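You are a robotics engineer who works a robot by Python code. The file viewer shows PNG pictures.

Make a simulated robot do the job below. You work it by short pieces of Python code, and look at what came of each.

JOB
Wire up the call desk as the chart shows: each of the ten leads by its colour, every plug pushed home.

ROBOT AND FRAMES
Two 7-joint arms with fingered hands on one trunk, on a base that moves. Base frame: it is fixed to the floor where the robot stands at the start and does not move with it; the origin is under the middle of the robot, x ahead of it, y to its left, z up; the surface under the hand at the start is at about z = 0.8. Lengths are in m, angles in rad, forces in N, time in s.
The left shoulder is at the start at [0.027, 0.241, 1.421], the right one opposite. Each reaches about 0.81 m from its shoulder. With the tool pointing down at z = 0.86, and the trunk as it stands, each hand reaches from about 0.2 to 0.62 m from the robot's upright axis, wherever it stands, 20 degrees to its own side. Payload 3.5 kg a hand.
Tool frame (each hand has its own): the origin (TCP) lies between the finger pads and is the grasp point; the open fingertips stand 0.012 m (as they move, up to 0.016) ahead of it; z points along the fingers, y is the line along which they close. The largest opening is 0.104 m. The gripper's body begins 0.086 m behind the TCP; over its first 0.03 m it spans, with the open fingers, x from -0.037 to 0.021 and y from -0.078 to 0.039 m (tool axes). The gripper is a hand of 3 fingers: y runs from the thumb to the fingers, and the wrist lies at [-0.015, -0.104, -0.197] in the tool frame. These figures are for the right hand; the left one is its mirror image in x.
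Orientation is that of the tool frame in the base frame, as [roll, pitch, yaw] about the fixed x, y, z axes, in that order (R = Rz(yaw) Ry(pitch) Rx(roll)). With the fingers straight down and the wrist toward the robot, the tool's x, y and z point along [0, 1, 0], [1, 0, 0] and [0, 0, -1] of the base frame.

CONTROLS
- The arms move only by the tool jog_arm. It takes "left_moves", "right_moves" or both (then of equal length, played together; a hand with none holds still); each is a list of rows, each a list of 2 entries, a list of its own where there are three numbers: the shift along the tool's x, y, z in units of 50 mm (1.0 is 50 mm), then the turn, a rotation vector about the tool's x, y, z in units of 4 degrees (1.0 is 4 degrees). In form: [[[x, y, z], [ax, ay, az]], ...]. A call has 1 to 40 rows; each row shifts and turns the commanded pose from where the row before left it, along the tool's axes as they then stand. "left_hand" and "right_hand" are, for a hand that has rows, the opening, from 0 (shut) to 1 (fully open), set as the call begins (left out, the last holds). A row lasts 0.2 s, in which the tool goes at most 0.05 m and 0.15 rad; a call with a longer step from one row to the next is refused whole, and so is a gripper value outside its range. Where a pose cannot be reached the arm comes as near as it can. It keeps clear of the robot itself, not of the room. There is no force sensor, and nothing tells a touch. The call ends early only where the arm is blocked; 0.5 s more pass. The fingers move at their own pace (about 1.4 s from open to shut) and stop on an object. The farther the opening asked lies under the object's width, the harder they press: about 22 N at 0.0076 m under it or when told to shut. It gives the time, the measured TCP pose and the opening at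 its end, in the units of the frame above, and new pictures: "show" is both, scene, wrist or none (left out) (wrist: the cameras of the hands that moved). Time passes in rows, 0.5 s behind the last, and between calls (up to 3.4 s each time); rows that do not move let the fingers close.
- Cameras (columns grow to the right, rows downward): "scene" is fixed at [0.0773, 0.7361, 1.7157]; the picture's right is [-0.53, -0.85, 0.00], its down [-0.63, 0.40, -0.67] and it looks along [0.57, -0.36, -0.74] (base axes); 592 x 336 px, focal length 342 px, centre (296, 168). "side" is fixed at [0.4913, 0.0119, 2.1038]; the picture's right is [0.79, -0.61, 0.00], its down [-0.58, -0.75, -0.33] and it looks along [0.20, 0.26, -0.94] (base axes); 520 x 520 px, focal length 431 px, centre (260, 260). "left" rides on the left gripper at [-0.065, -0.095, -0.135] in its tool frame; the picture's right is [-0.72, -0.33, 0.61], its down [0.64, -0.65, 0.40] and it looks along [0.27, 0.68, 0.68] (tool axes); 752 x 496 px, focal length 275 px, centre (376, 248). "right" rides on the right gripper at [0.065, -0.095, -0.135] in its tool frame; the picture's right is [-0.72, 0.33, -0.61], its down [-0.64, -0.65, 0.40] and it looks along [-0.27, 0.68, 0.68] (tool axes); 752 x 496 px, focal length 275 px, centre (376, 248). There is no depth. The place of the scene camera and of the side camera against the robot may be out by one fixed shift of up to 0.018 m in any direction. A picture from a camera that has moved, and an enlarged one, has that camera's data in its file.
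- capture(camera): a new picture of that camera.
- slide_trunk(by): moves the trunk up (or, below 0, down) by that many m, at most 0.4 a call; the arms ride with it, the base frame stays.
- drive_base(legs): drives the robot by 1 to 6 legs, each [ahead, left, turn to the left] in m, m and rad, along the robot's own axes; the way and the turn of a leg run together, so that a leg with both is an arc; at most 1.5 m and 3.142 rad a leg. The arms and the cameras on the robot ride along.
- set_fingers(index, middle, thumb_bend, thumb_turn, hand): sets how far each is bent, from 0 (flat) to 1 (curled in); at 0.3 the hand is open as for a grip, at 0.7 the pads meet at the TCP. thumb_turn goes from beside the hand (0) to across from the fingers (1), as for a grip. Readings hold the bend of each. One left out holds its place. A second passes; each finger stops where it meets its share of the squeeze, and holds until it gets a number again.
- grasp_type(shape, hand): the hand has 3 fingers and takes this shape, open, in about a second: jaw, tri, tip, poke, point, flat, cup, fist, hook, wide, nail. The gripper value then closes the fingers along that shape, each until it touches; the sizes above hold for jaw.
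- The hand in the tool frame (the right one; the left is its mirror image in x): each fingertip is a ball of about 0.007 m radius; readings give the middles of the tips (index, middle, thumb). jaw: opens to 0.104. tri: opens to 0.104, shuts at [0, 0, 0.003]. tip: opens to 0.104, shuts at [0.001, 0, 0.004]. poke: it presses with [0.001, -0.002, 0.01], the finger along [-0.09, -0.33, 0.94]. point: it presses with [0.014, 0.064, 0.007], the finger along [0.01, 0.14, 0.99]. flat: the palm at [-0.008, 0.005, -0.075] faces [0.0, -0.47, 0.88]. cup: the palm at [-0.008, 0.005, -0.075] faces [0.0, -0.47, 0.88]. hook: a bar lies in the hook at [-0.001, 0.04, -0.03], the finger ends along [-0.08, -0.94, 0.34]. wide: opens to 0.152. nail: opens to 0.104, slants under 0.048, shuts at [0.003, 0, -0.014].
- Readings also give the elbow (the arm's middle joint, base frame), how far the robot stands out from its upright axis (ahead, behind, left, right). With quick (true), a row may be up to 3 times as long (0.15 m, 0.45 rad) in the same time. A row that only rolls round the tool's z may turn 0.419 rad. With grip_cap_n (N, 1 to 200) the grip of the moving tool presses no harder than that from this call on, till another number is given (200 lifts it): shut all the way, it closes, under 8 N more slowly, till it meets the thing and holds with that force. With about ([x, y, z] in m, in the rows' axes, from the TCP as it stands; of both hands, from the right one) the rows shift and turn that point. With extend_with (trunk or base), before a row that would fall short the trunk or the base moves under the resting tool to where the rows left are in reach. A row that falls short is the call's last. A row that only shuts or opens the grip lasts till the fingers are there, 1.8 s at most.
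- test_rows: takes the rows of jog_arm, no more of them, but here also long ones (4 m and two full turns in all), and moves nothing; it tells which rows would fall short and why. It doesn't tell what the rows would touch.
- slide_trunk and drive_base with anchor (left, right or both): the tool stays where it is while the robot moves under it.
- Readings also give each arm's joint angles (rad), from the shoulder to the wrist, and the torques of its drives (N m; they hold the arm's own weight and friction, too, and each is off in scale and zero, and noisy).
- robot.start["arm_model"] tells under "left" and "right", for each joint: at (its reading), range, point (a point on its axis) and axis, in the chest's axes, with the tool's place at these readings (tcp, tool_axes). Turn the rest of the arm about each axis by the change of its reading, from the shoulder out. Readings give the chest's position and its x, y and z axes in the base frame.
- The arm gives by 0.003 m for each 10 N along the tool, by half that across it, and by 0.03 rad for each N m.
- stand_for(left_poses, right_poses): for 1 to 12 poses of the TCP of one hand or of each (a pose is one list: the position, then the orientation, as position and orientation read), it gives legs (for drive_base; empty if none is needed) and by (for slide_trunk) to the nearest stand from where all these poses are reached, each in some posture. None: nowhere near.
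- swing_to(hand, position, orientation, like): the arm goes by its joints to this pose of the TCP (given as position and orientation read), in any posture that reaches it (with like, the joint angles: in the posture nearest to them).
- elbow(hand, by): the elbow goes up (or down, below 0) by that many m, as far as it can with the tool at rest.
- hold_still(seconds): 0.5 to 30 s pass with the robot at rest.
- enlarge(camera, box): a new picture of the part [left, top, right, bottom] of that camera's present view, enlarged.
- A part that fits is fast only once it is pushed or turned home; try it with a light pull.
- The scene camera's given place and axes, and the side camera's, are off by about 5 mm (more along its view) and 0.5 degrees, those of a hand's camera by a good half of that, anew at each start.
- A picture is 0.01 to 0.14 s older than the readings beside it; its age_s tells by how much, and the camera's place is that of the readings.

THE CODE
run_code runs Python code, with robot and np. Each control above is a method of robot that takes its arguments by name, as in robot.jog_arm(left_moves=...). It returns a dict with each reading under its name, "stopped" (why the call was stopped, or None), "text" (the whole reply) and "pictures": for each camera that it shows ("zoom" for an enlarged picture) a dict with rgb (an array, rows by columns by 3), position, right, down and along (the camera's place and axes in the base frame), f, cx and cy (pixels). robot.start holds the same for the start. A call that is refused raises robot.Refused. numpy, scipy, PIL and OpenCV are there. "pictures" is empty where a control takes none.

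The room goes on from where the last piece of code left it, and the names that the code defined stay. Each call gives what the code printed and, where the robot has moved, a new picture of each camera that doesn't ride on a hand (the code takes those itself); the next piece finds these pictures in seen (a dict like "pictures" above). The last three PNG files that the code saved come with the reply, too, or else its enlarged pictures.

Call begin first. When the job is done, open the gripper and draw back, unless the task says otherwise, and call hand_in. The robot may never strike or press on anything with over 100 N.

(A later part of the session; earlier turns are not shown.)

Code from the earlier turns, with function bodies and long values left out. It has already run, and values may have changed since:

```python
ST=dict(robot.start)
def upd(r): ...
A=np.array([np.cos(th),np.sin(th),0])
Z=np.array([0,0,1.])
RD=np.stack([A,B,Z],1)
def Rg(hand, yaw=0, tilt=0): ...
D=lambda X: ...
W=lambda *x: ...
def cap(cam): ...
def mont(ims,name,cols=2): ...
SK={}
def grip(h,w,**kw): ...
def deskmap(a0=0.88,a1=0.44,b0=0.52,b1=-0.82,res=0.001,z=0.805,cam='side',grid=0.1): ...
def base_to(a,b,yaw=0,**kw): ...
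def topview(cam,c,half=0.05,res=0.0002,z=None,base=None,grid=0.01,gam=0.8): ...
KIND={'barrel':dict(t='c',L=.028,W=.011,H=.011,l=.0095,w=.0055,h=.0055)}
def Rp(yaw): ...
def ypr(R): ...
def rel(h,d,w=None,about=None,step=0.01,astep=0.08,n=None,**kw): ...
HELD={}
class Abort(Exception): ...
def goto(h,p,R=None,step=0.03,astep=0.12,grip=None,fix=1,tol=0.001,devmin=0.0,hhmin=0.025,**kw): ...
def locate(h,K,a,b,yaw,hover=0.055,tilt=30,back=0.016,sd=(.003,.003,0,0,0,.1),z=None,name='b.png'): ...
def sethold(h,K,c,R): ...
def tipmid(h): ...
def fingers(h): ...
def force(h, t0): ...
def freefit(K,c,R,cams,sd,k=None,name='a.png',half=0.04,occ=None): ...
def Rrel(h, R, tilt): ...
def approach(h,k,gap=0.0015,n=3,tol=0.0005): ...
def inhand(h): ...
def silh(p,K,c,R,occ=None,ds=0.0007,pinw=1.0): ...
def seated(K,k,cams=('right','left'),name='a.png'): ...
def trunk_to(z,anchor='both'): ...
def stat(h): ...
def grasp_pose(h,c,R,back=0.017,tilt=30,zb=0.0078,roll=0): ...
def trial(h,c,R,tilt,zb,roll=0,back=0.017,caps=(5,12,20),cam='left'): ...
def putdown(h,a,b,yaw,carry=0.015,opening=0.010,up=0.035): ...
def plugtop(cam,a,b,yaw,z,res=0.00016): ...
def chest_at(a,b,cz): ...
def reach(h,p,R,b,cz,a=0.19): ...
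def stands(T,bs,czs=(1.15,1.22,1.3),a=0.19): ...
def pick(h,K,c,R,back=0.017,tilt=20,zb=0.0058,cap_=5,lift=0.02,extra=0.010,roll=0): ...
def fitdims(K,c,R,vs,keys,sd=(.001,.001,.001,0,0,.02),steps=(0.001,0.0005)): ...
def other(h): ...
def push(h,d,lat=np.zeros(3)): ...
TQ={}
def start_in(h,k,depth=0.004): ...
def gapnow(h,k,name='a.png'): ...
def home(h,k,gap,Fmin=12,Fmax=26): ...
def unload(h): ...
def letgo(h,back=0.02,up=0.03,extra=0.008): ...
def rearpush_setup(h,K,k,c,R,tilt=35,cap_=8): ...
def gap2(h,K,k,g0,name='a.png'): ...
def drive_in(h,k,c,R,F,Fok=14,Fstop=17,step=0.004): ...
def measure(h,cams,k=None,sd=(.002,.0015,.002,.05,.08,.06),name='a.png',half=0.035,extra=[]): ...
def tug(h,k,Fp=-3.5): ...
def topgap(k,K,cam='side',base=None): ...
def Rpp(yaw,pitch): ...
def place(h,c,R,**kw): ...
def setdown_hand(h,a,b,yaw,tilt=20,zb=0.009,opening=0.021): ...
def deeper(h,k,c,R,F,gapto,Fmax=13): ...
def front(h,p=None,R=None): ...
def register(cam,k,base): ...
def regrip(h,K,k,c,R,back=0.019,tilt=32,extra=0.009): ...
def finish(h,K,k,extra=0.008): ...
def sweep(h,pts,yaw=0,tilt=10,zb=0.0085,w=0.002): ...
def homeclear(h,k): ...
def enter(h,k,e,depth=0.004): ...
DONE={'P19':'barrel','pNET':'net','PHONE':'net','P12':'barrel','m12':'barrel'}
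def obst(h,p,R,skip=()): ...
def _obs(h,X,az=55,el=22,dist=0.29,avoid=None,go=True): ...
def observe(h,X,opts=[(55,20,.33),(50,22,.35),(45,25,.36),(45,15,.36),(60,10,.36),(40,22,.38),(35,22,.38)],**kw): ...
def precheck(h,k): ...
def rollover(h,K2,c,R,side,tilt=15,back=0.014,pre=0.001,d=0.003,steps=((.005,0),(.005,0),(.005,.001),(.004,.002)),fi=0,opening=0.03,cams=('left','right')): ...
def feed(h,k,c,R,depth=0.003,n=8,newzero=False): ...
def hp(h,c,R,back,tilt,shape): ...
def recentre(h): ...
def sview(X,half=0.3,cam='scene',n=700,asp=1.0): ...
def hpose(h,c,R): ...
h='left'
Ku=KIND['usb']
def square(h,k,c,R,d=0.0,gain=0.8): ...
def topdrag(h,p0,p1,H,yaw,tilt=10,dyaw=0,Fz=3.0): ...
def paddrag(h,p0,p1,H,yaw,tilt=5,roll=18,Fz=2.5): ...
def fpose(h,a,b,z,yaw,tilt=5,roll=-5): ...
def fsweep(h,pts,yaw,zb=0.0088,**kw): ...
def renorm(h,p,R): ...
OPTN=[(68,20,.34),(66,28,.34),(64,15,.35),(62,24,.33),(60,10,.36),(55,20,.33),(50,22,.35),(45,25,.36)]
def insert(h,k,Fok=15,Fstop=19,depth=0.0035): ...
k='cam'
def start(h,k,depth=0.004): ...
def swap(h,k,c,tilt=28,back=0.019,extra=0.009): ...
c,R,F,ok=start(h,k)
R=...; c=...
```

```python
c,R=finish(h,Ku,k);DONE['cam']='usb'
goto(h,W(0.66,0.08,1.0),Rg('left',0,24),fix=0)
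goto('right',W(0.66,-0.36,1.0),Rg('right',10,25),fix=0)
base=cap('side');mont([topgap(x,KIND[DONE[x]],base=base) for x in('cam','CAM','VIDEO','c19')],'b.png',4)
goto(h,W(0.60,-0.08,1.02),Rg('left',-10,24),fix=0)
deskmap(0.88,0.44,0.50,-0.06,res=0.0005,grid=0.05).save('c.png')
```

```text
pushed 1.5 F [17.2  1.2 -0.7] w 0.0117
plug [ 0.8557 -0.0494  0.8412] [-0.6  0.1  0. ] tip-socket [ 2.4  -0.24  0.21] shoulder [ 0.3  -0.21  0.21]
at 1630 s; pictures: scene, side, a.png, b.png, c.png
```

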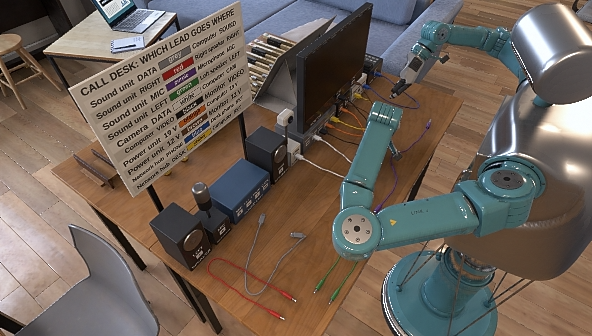

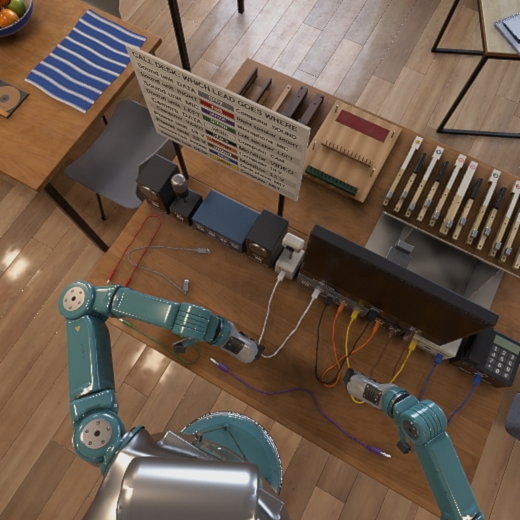

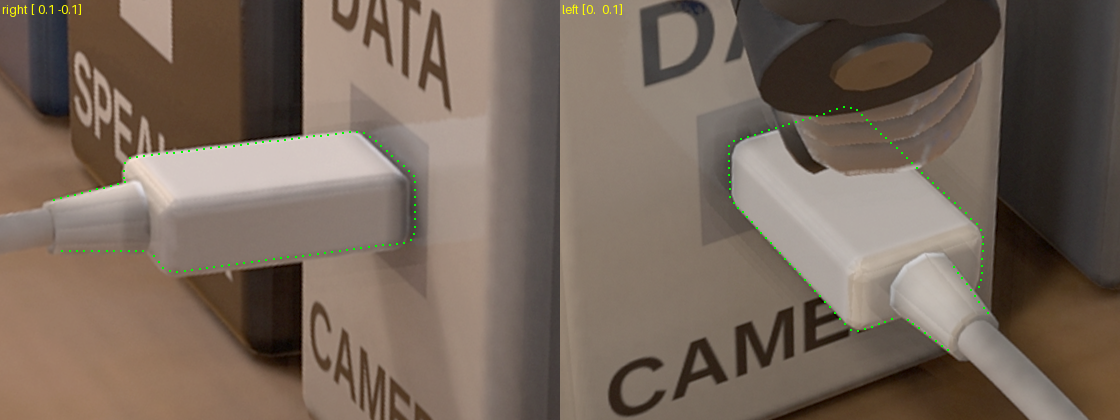

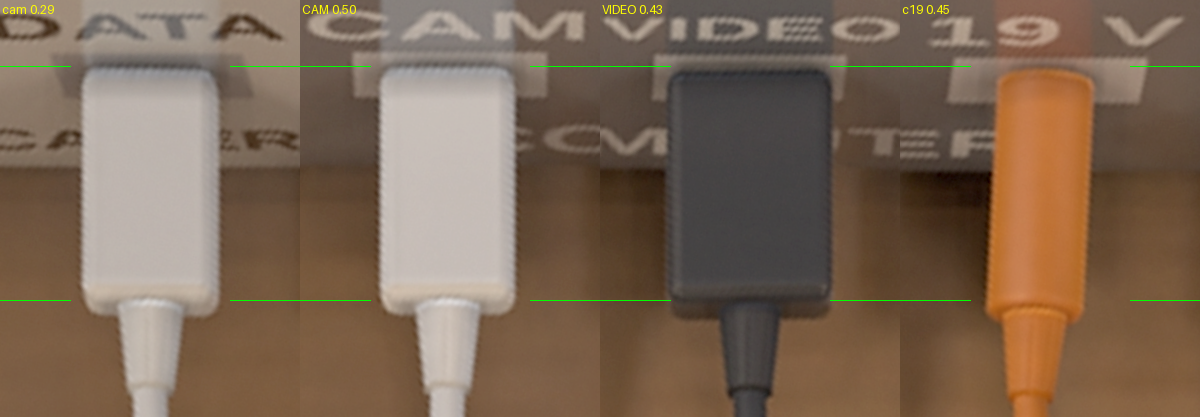

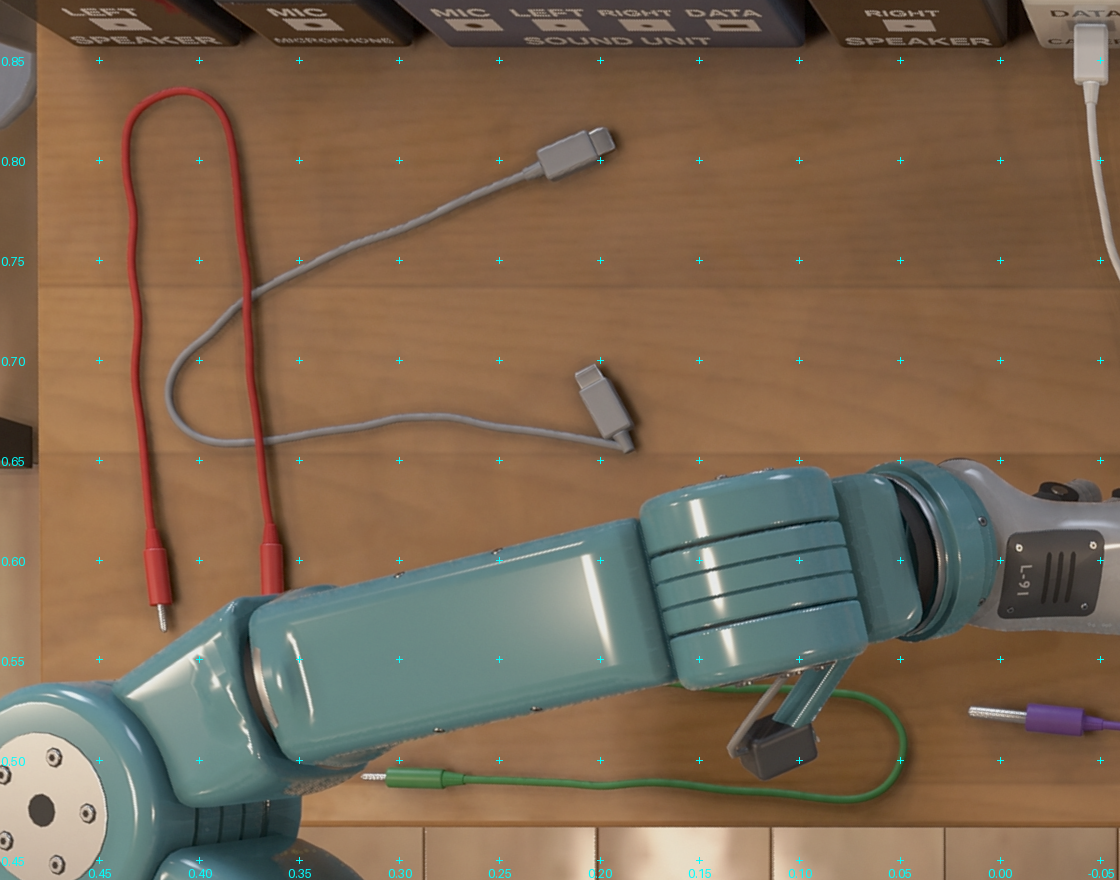

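```python
goto('right',W(0.62,-0.40,1.02),Rg('right',10,25),fix=0)
base_to(0.19,0.02);trunk_to(1.22)
sweep('left',[(0.688,0.234),(0.688,0.205),(0.684,0.180)],yaw=0,tilt=12)
goto(h,W(0.665,0.19,0.91),Rg('left',-20,26),fix=0)
upd(robot.grasp_type(shape='nail',hand='left'));grip(h,0.03,grip_cap_n=5)
topview('left',W(0.68,0.18,0.806),0.06,0.00017).save('c.png');print(np.round(ST['left_joint angles'],2))
```

```text
base at [0.1901 0.0163] -0.4
chest [0.2333 0.0135 1.2171]
[ 0.2 -0.7 -2.1]
[ 1.05  0.98 -1.16  1.82  1.75 -0.93 -1.49]
at 1650 s; pictures: scene, side, c.png
```

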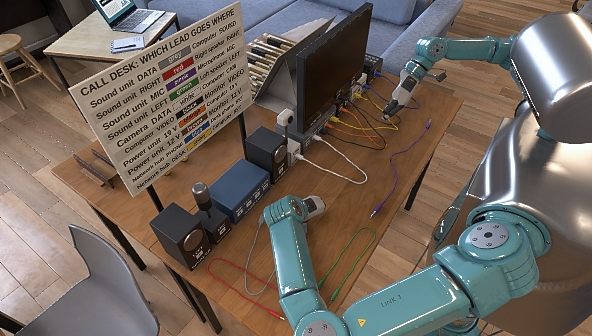

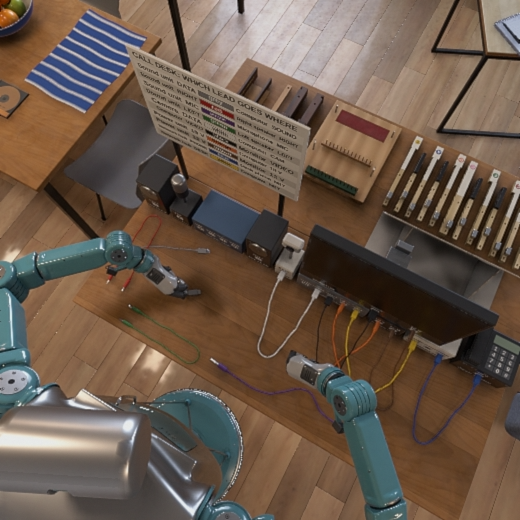

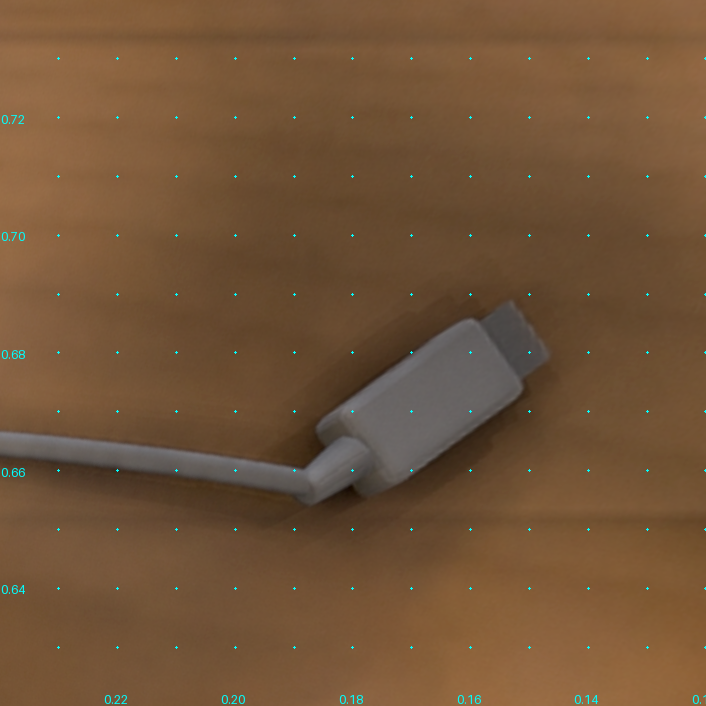

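```python
T=[hp('left',W(0.678,0.157,0.805),Rp(-54),0.02,26,'nail'),hp('left',W(0.678,0.157,0.86),Rp(-54),0.02,26,'nail')]
stands(T,[0.02,0.08],czs=(1.17,1.22))
c,R,im=locate(h,Ku,0.678,0.157,-54,tilt=26,back=0.02);print(np.round(ST['left_joint angles'],2))
```

```text
1.17 0.02:[0.64, 0.61] | 0.08:[0.7, 0.67]
1.22 0.02:[0.61, 0.61] | 0.08:[0.61, 0.66]
located [0.6781 0.1578 0.805 ] [-53.9   0.   -0. ] shift [0.1 0.8 0. ]
[ 1.1   0.67 -1.2   1.31  1.92 -1.35 -2.22]
at 1651 s; pictures: scene, side, b.png
```

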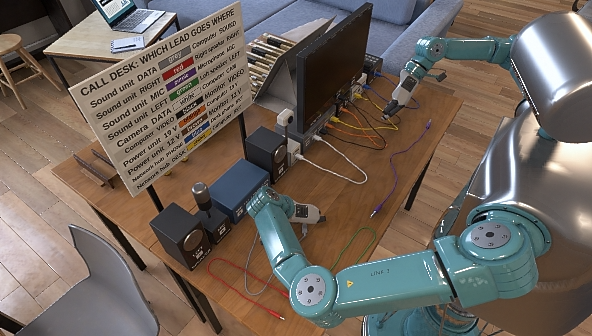

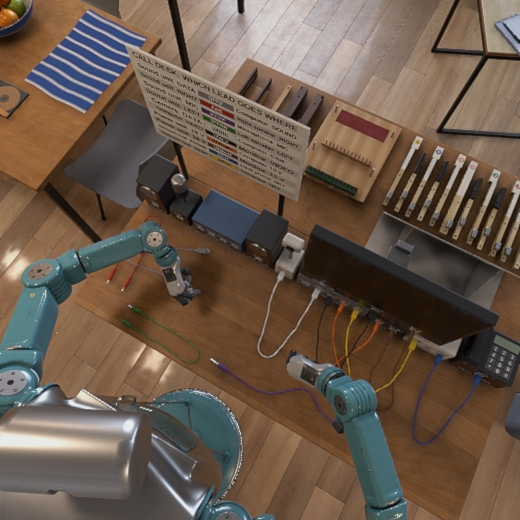

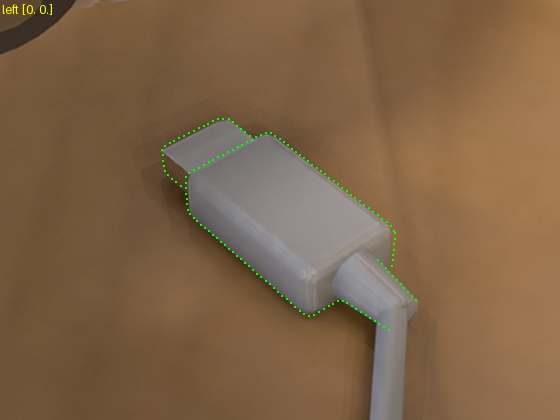

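```python
k='suDATA'
pick(h,Ku,c,R,back=0.0195,tilt=26,zb=0.0058,cap_=5,lift=0.012,extra=0.009)
grip(h,0,grip_cap_n=14)
place(h,W(0.70,0.12,0.84),Rp(-35),step=0.012,fix=0);print(inhand(h))
place(h,W(0.76,0.11,0.85),Rp(-10),step=0.012,fix=0)
trunk_to(1.17)
place(h,W(0.81,0.125,0.845),Rp(0),step=0.01,fix=0)
precheck(h,k);print(np.round(ST['left_joint angles'],2),homeclear(h,k))
observe('right',SK[k],opts=OPTN)
c,R,vs=measure(h,[h,'right'],None,sd=(.002,.002,.002,.06,.12,.12))
```

```text
down F [ 1.  -0.3 -4. ]
left [0.6727 0.1687 0.7955] w 0.0264 bend [0.71, 0.93, 0.5, 1.0] tips [[-1.9, 19.5, -13.9], [-2.0, -21.1, -15.3]] tip z [6.1 7.4]
left [0.6723 0.1673 0.8065] w 0.0127 bend [0.74, 0.98, 0.5, 1.0] tips [[-3.5, 13.9, -14.4], [-3.6, -13.8, -15.1]] tip z [16.9 17.5]
True
chest [0.2466 0.0139 1.1722]
elbow 1.00 err 0.000 margin 0.76 front 6.0 hands 0.339 obst 0.119
[ 1.23  0.6  -1.26  1.4   1.45 -0.78 -1.1 ] [ 6.  6. 21. 21. 19. 22. 37. 55. 64.]
  plug [0.8114 0.1244 0.8455] ypr [-0.4 -1.6  2. ] grip (array([-22.2,   0.6,   1.4]), np.float64(26.5))
at 1666 s; pictures: scene, side, a.png
```

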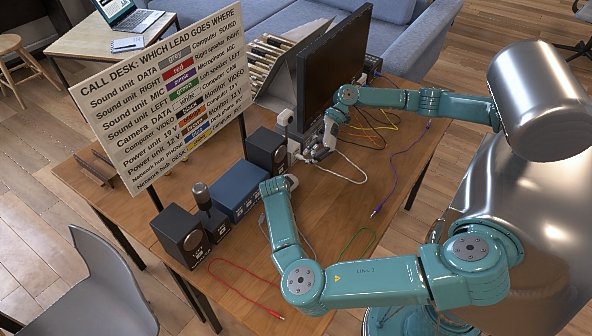

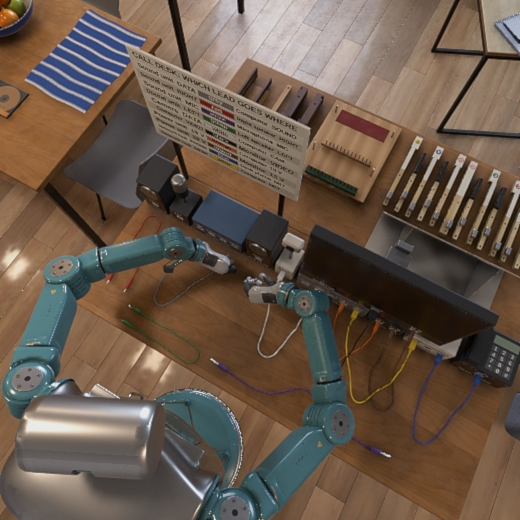

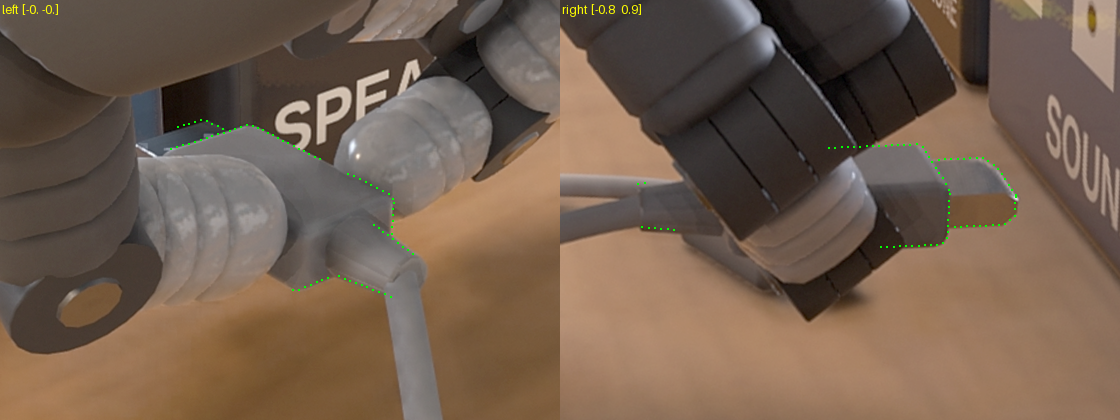

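```python
c,R,F,ok=start(h,k,depth=0.004)
if ok: c,R,F=swap(h,k,c)
```

```text
tip [-6.7  2.   0.4] gap 15.7 ypr [ 0.5 -0.   0.6] grip [-20.    0.8   4. ] reg 0.28 0.64
  tip [-1.2 -0.3  0.1] gap 10.2 ypr [ 0.  -0.  -0.6] grip [-21.1  -0.4   3.1] reg 0.29 0.50
 pushed 2.5 F [ 2.4 -0.7 -0.7] w 0.0112
  tip [ 0.6  0.6 -0. ] gap 8.4 ypr [ 0.8  0.1 -1.1] grip [-20.3   0.9   3.1] reg 0.29 0.41
 pushed 2.5 F [0.8 1.1 0.8] w 0.0118
  tip [ 1.9 -0.   0.2] gap 7.1 ypr [ 1.9  0.3 -2.8] grip [-19.5   1.    3.1] reg 0.29 0.29
 pushed 2.1 F [ 7.1 -1.2 -1.4] w 0.0117
  tip [2.2 0.1 0.1] gap 6.8 ypr [ 2.1  0.4 -4.1] grip [-20.    0.3   3.1] reg 0.29 0.28
 pushed 1.8 F [ 5.9  0.5 -0.1] w 0.0116
  tip [ 2.6  0.5 -0.1] gap 6.4 ypr [ 2.8  0.9 -3.6] grip [-19.9   0.2   3.5] reg 0.30 0.24
 pushed 1.4 F [ 8.1 -0.9 -1.1] w 0.0116
  tip [ 3.8 -0.  -0.4] gap 5.2 ypr [ 3.4 -0.6 -3.1] grip [-19.8   1.    2.1] reg 0.29 0.70
True
 squared F [ 8.8 -0.6 -1.6]
  tip [ 4.1 -0.1 -0.3] gap 4.8 ypr [ 0.4 -1.1 -1.3] grip [-19.3   0.1   3. ] reg 0.31 0.21
plug [0.8502 0.1247 0.8413] [-0.3 -1.4  1.9] tip-socket [ 3.93 -0.15  0.08] shoulder [-5.07 -0.1   0.3 ]
left [0.8311 0.1258 0.8447] w 0.0137 bend [0.67, 1.0, 0.65, 1.0] tips [[-5.2, 12.0, 4.1], [-1.0, -13.0, 2.0]] tip z [37.6 41.5]
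  tip [ 3.2 -0.1  0.1] gap 5.7 ypr [-3.5 -0.4  2.9] grip [-19.8  -0.2  -0.8] reg 0.38 0.51
at 1684 s; pictures: scene, side, b.png, a.png
```

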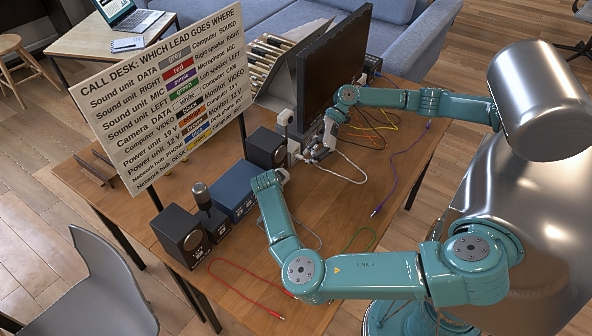

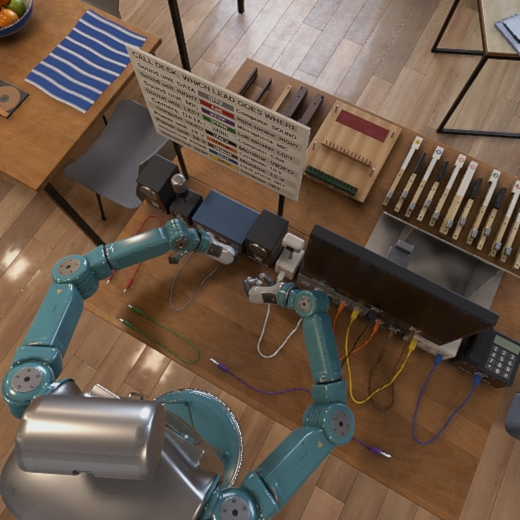

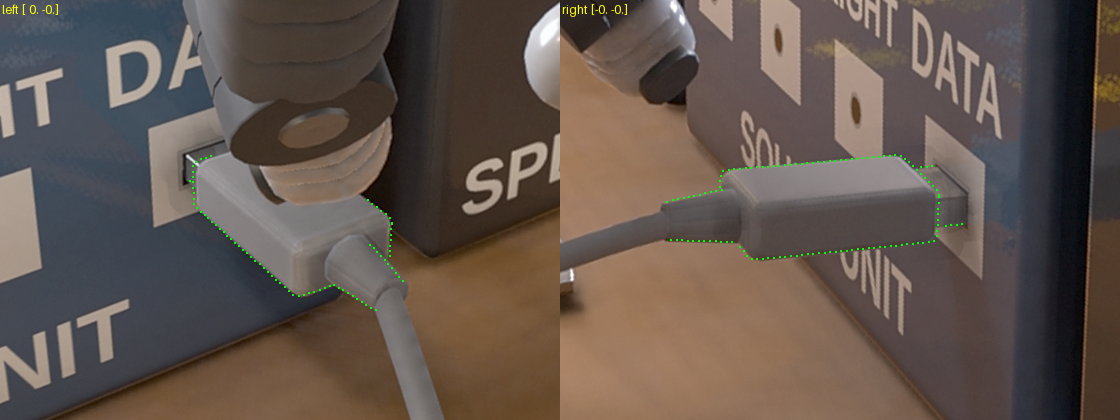

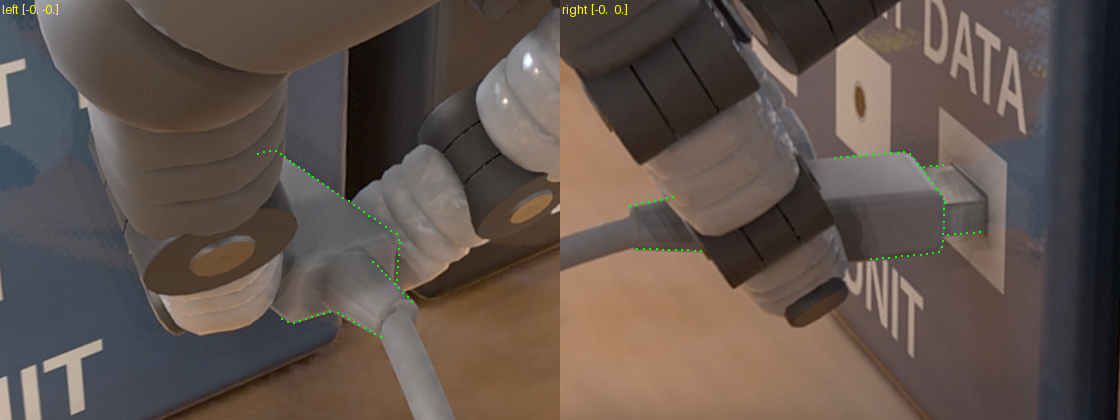

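```python
grip(h,Ku['W']+0.009,grip_cap_n=6);stat(h)
c,R=freefit(Ku,c,RD,[h,'right'],(.002,.001,.001,.03,.06,.06),k,occ=fingers(h),name='b.png')
Rh=Rg(h,0,28);goto(h,c-R[:,0]*0.0185-Z*0.0003-Rh@tipmid(h),Rh,step=0.004,fix=1,tol=0.0008)
TQ[h]=np.array(ST[h+'_joint torques'])
grip(h,0,grip_cap_n=8);stat(h);grip(h,0,grip_cap_n=14);stat(h);sethold(h,Ku,c,R)
c,R,vs=measure(h,[h,'right'],k,sd=(.0015,.001,.001,.03,.04,.04))
```

```text
left [0.8285 0.1253 0.8455] w 0.0262 bend [0.6, 0.94, 0.6, 1.0] tips [[-1.2, 19.1, 3.1], [-0.4, -19.7, 2.7]] tip z [41.1 42. ]
plug [0.8497 0.1255 0.841 ] [-1.6 -0.2  2.5] tip-socket [ 3.43  0.5  -0.05] shoulder [-5.57  0.75 -0.02]
left [0.8271 0.1266 0.8423] w 0.0148 bend [0.66, 0.95, 0.64, 1.0] tips [[-1.4, 11.7, 3.4], [0.1, -15.6, 1.8]] tip z [37.7 39.7]
left [0.8269 0.1265 0.8426] w 0.0112 bend [0.66, 1.0, 0.65, 1.0] tips [[-1.4, 11.7, 3.4], [0.1, -13.8, 3.3]] tip z [38.  38.7]
  tip [3.3 0.2 0. ] gap 5.6 ypr [-4.1 -0.   3.1] grip [-21.9   0.3  -1.8] reg 0.37 0.53
at 1689 s; pictures: scene, side, b.png, a.png
```

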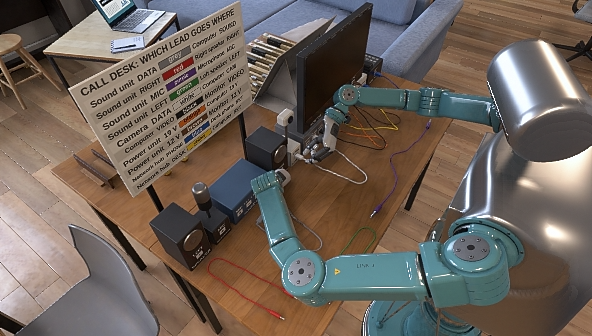

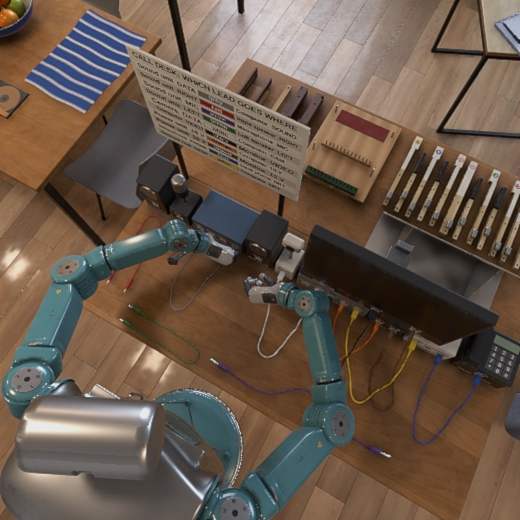

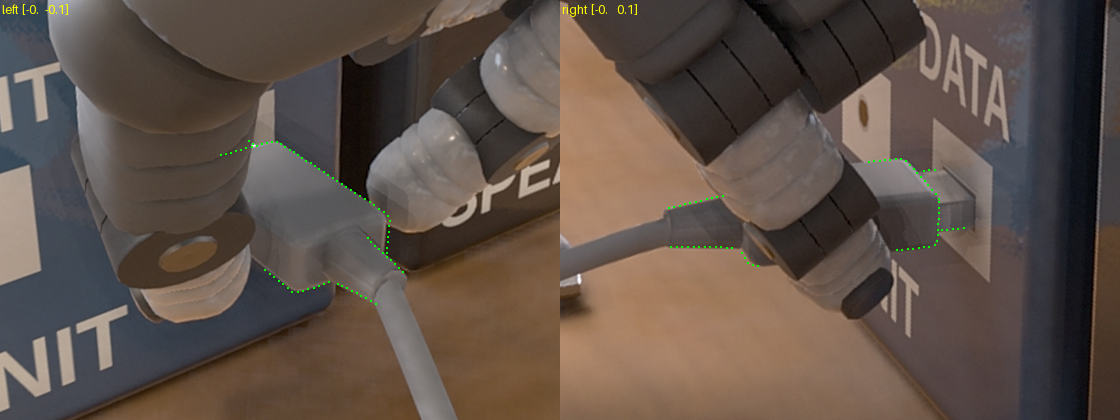

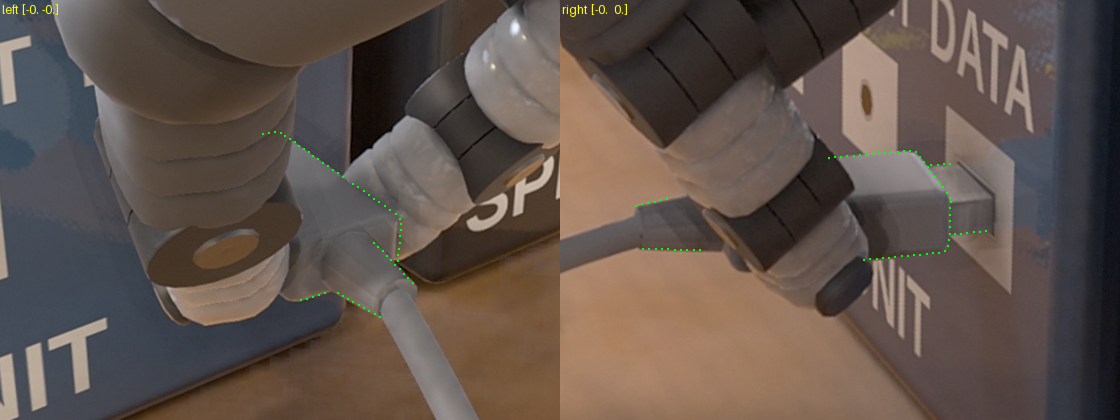

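```python
rel(h,-A*0.005,step=0.0015);print(force(h,TQ[h]))
rel(h,-A*0.006,step=0.002);rel(h,-A*0.02,step=0.005);print(inhand(h))
goto('right',W(0.68,-0.22,1.02),Rg('right',10,25),fix=0)
k='SOUND'
place(h,W(0.785,0.09,0.89),Rp(0),step=0.012,fix=0)
base_to(0.20,-0.21);print(inhand(h))
place(h,W(0.79,-0.12,0.885),Rp(0),step=0.01,fix=0)
place(h,W(0.815,-0.124,0.846),Rp(0),step=0.01,fix=0)
precheck(h,k);print(np.round(ST['left_joint angles'],2))
observe('right',SK[k])
c,R,vs=measure(h,[h,'right'],None,sd=(.002,.002,.002,.06,.12,.12))
```

```text
[-4.3 -0.1 -1.1]
True
base at [ 0.2037 -0.2008] -0.5
True
elbow 1.25 err 0.000 margin 0.81 front 15.0 hands 0.271 obst 0.025
[ 1.2   0.6  -1.28  1.56  1.21 -0.7  -0.78]
  plug [ 0.8151 -0.1225  0.8458] ypr [ 2.7 -0.2 -1.8] grip (array([-22.4,   0.6,  -1.7]), np.float64(25.4))
at 1703 s; pictures: scene, side, a.png
```

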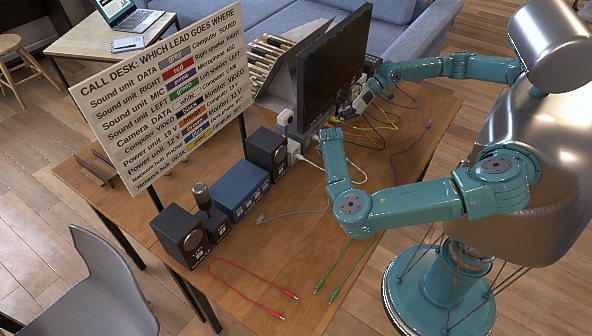

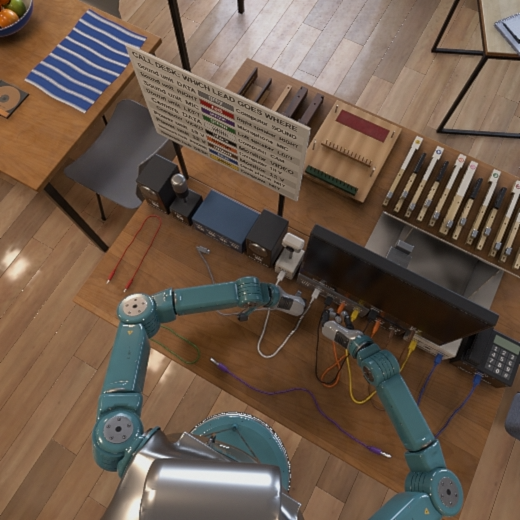

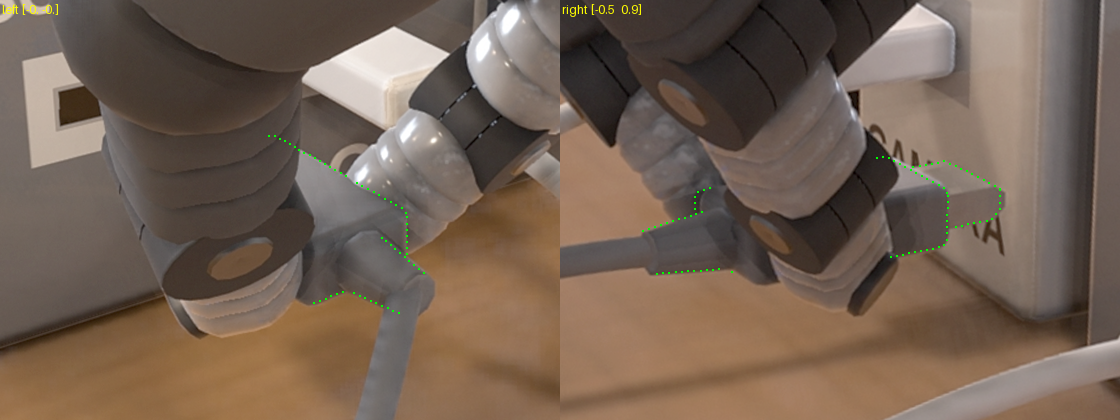

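```python
grip(h,0,grip_cap_n=16)
c,R,F=insert(h,k)
```

```text
tip [-6.7  4.3 -2.4] gap 15.7 ypr [ 6.9 -1.2 -2.3] grip [-20.6  -0.6  -0.3] reg 0.41 0.55
  tip [-3.  -4.6 -1.9] gap 12.0 ypr [-5.2 -1.8  1.8] grip [-20.8   0.7  -1.1] reg 0.21 0.49
  tip [-0.4 -0.1  0.3] gap 9.4 ypr [ 0.3 -0.   1. ] grip [-21.4  -0.6  -0.1] reg 0.43 0.48
 pushed 2.5 F [ 1.4 -1.2  0.4] w 0.0118
  tip [ 0.4  0.  -0.1] gap 8.6 ypr [ 0.7 -0.2  0.7] grip [-20.2  -0.6   0.2] reg 0.43 0.48
 pushed 2.5 F [ 5.  -1.3 -0.2] w 0.0119
  tip [ 1.4 -0.8  0.3] gap 7.6 ypr [-0.8 -0.6  0.4] grip [-21.4   0.5  -1. ] reg 0.21 0.45
 pushed 2.1 F [ 7.4 -0.8 -1.1] w 0.012
  tip [2.8 0.6 0. ] gap 6.2 ypr [-0.1  1.5 -0.5] grip [-20.8  -1.6  -1.1] reg 0.42 0.43
True
 pushed 3.0 F [13.6 -0.6 -1.1] w 0.0114
  tip [4.1 0.6 0.5] gap 4.8 ypr [ 4.9  0.7 -0.7] grip [-20.2  -0.3  -0.4] reg 0.24 0.40
 pushed 3.0 F [15.1  0.7 -1.5] w 0.0118
  tip [4.7 0.9 0.4] gap 4.3 ypr [ 4.6  0.3 -0.8] grip [-20.7  -1.2  -0.6] reg 0.23 0.40
 pushed 3.0 F [12.7  0.3 -0.3] w 0.0112
  tip [9.  1.  0.3] gap -0.0 ypr [ 0.5  1.1 -0.9] grip [-20.5   0.3   0.3] reg 0.43 0.37
 pushed 3.0 F [19.6 -0.9 -1.6] w 0.0117
  tip [9.  1.1 0.3] gap -0.0 ypr [ 0.8  0.8 -0.2] grip [-18.3   1.   -0.9] reg 0.42 0.34
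at 1713 s; pictures: scene, side, b.png, a.png
```

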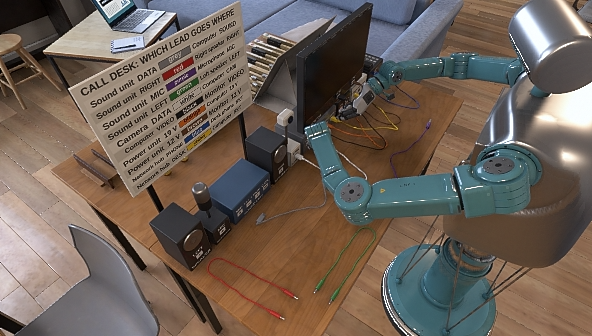

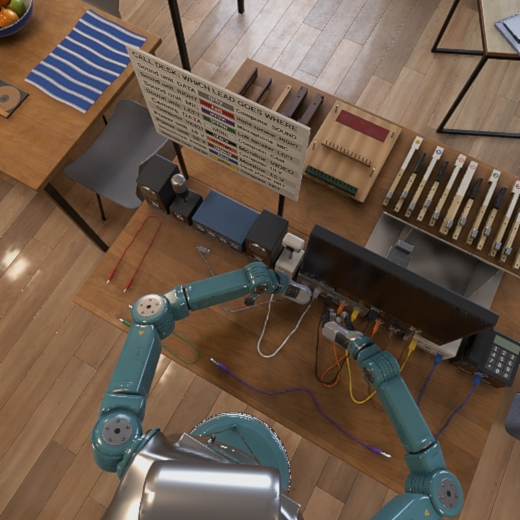

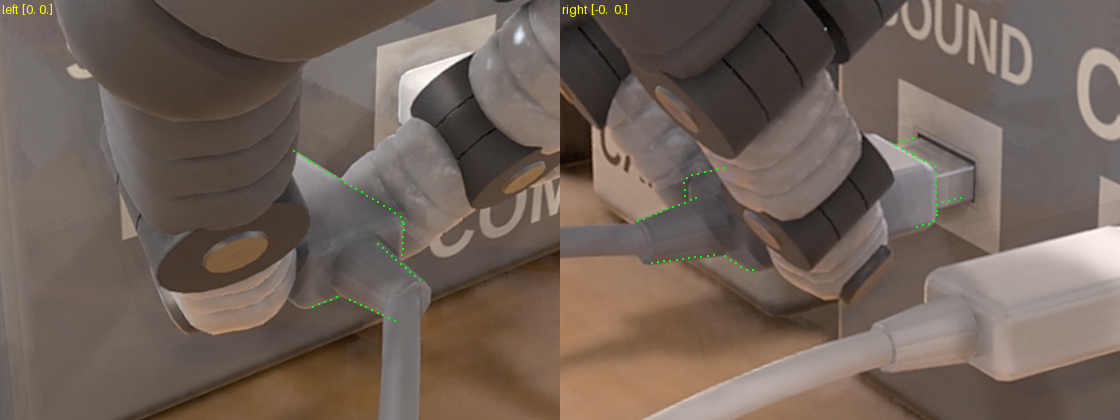

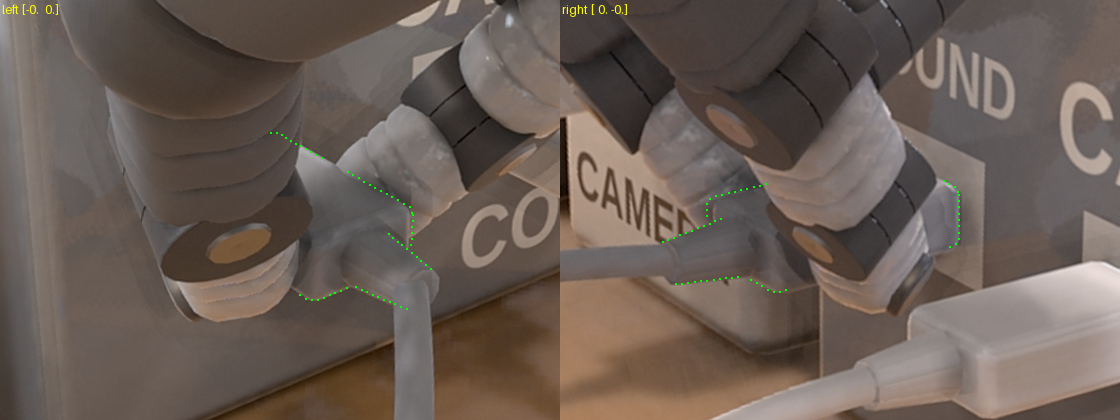

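```python
letgo(h,back=0.025,up=0.05,extra=0.006);c,R=seated(Ku,k);DONE['SOUND']='usb'
goto(h,W(0.72,-0.06,0.96),Rg('left',0,24),fix=0)
goto('right',W(0.66,-0.42,1.02),Rg('right',10,25),fix=0)
base_to(0.20,0.03)
upd(robot.grasp_type(shape='nail',hand='left'));grip(h,0.03,grip_cap_n=5)
goto(h,W(0.76,0.21,0.92),Rg('left',20,24),fix=0)
topview('left',W(0.78,0.20,0.806),0.07,0.0002).save('c.png');print(np.round(ST['left_joint angles'],2))
```

```text
plug [ 0.8552 -0.124   0.8413] [-1.7 -0.9 -0. ] tip-socket [1.99 0.26 0.18] shoulder [-0.11  0.32  0.21]
base at [0.1943 0.0326] -0.3
[ 1.3   0.9  -1.21  1.88  1.16 -0.92 -0.39]
at 1728 s; pictures: scene, side, a.png, c.png
```

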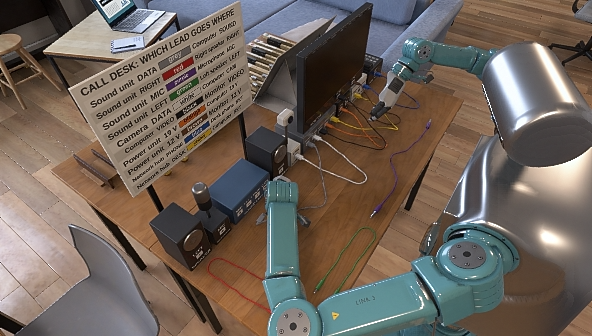

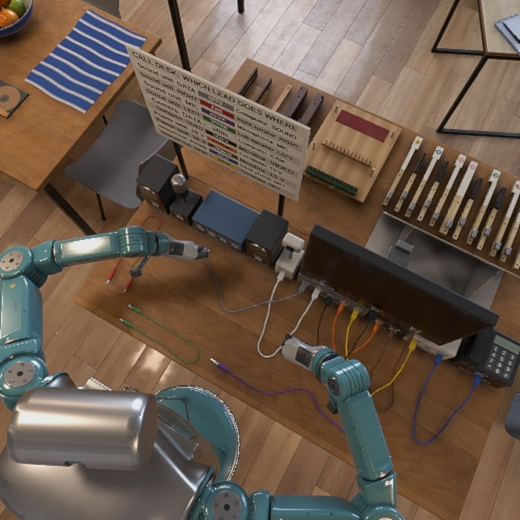

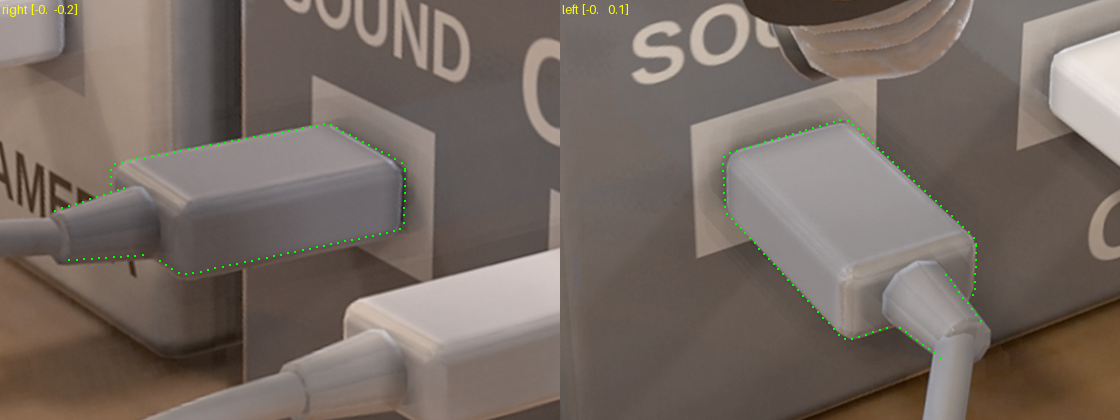

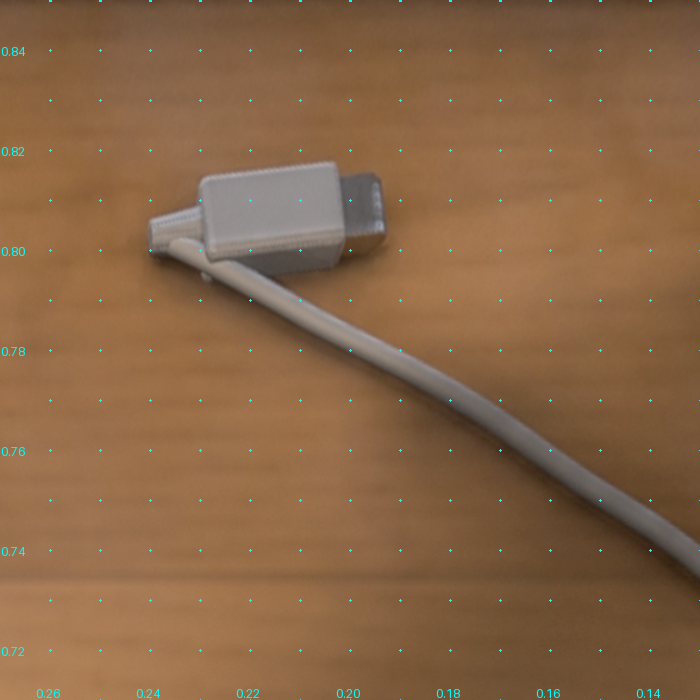

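```python
upd(robot.grasp_type(shape='tip',hand='left'));grip(h,0.002,grip_cap_n=6)
sweep('left',[(0.829,0.233),(0.808,0.232),(0.788,0.229),(0.772,0.222)],yaw=0,tilt=25,zb=0.009)
goto(h,W(0.75,0.21,0.91),Rg('left',0,24),fix=0)
upd(robot.grasp_type(shape='nail',hand='left'));grip(h,0.03,grip_cap_n=5)
topview('left',W(0.78,0.20,0.806),0.07,0.0002).save('c.png');print(np.round(ST['left_joint angles'],2))
```

```text
[ 1.4 -0.8 -0.1]
[ 1.27  0.91 -1.18  1.75  1.55 -0.92 -1.  ]
at 1749 s; pictures: scene, side, c.png
```

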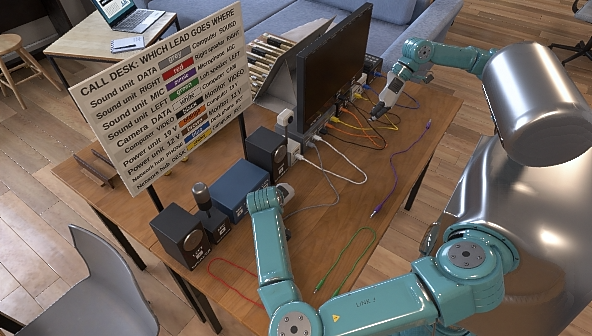

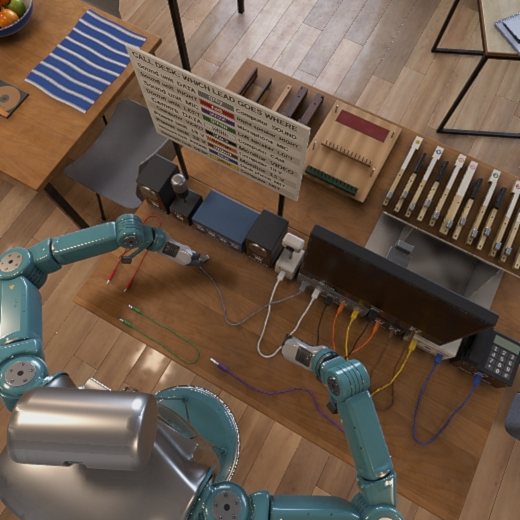

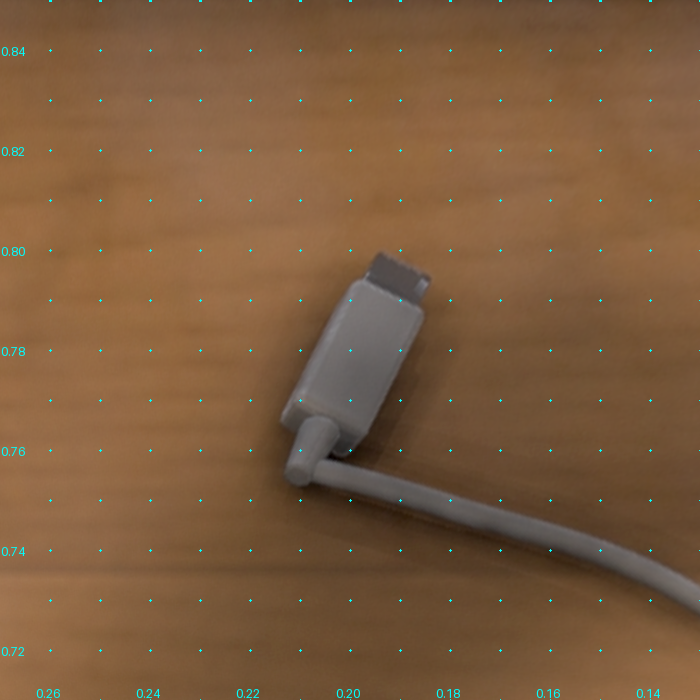

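```python
k='suDATA'
c,R,im=locate(h,Ku,0.789,0.194,-24,tilt=26,back=0.02)
pick(h,Ku,c,R,back=0.017,tilt=26,zb=0.0058,cap_=5,lift=0.012,extra=0.008)
grip(h,0,grip_cap_n=14)
place(h,W(0.80,0.17,0.84),Rp(-10),step=0.01,fix=0);print(inhand(h))
place(h,W(0.81,0.125,0.845),Rp(0),step=0.01,fix=0)
precheck(h,k);print(np.round(ST['left_joint angles'],2),homeclear(h,k))
observe('right',SK[k],opts=OPTN)
c,R,vs=measure(h,[h,'right'],None,sd=(.002,.002,.002,.06,.12,.12))
```

```text
located [0.7881 0.1923 0.805 ] [-26.8  -0.    0. ] shift [-0.9 -1.7 -0. ]
down F [ 1.4 -1.6 -4.4]
left [0.7801 0.1945 0.797 ] w 0.0239 bend [0.71, 0.93, 0.5, 1.0] tips [[-1.6, 19.5, -14.7], [-2.3, -19.8, -14.6]] tip z [8.5 8. ]
left [0.7799 0.1949 0.8083] w 0.0105 bend [0.74, 0.97, 0.5, 1.0] tips [[-2.8, 10.1, -14.0], [-2.9, -13.8, -16.6]] tip z [18.6 20.9]
False
elbow 1.01 err 0.000 margin 0.73 front 1.0 hands 0.301 obst 0.115
[ 1.25  0.56 -1.3   1.42  1.4  -0.76 -1.02] [ 1.  2. 17. 18. 16. 19. 35. 53. 61.]
  plug [0.8041 0.1246 0.8459] ypr [ 0.9 23.8 -0.2] grip (array([-12.6,   1.3,   6.4]), np.float64(12.0))
at 1762 s; pictures: scene, side, b.png, a.png
```

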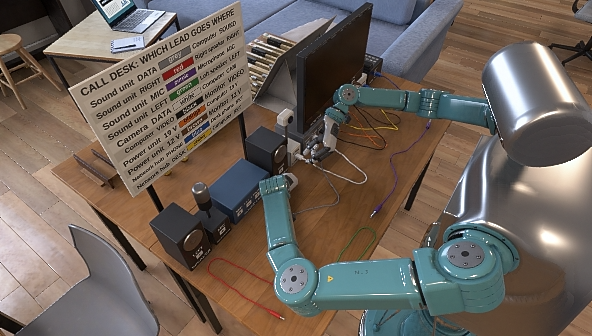

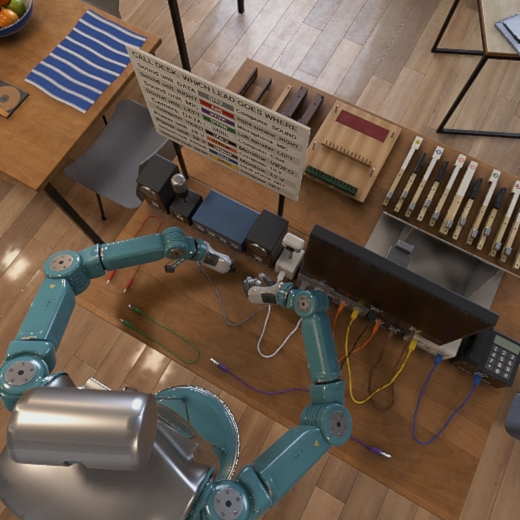

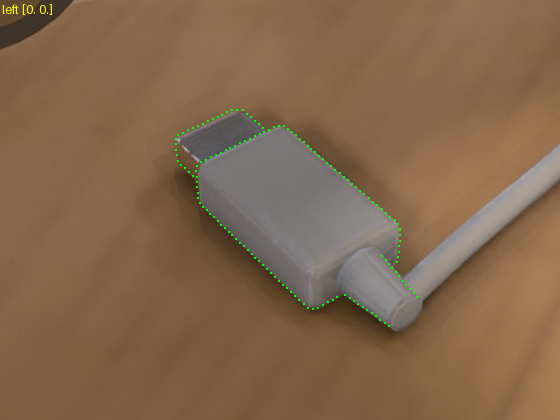

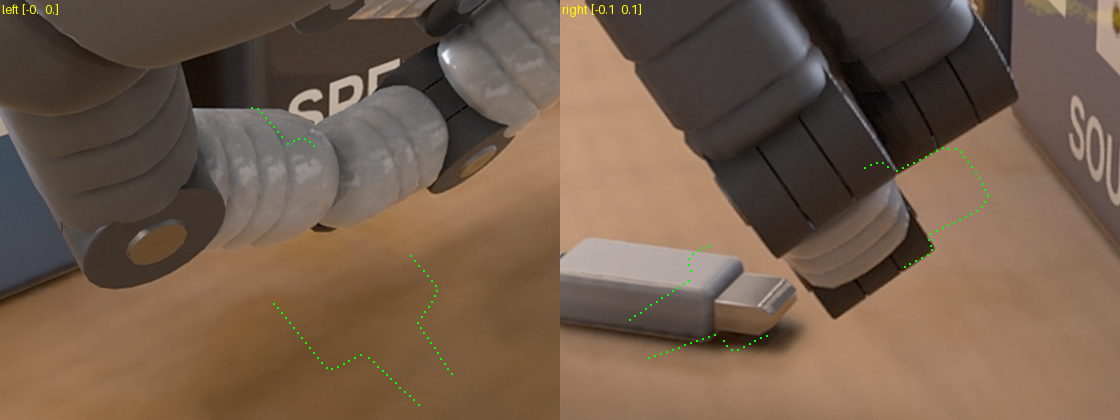

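```python
goto('right',W(0.68,-0.16,1.0),Rg('right',10,25),fix=0)
goto(h,W(0.75,0.20,0.90),Rg('left',0,24),fix=0,grip=0.03/0.104,grip_cap_n=5)
topview('left',W(0.77,0.19,0.806),0.06,0.00017).save('c.png')
```

```text
at 1765 s; pictures: scene, side, c.png
```

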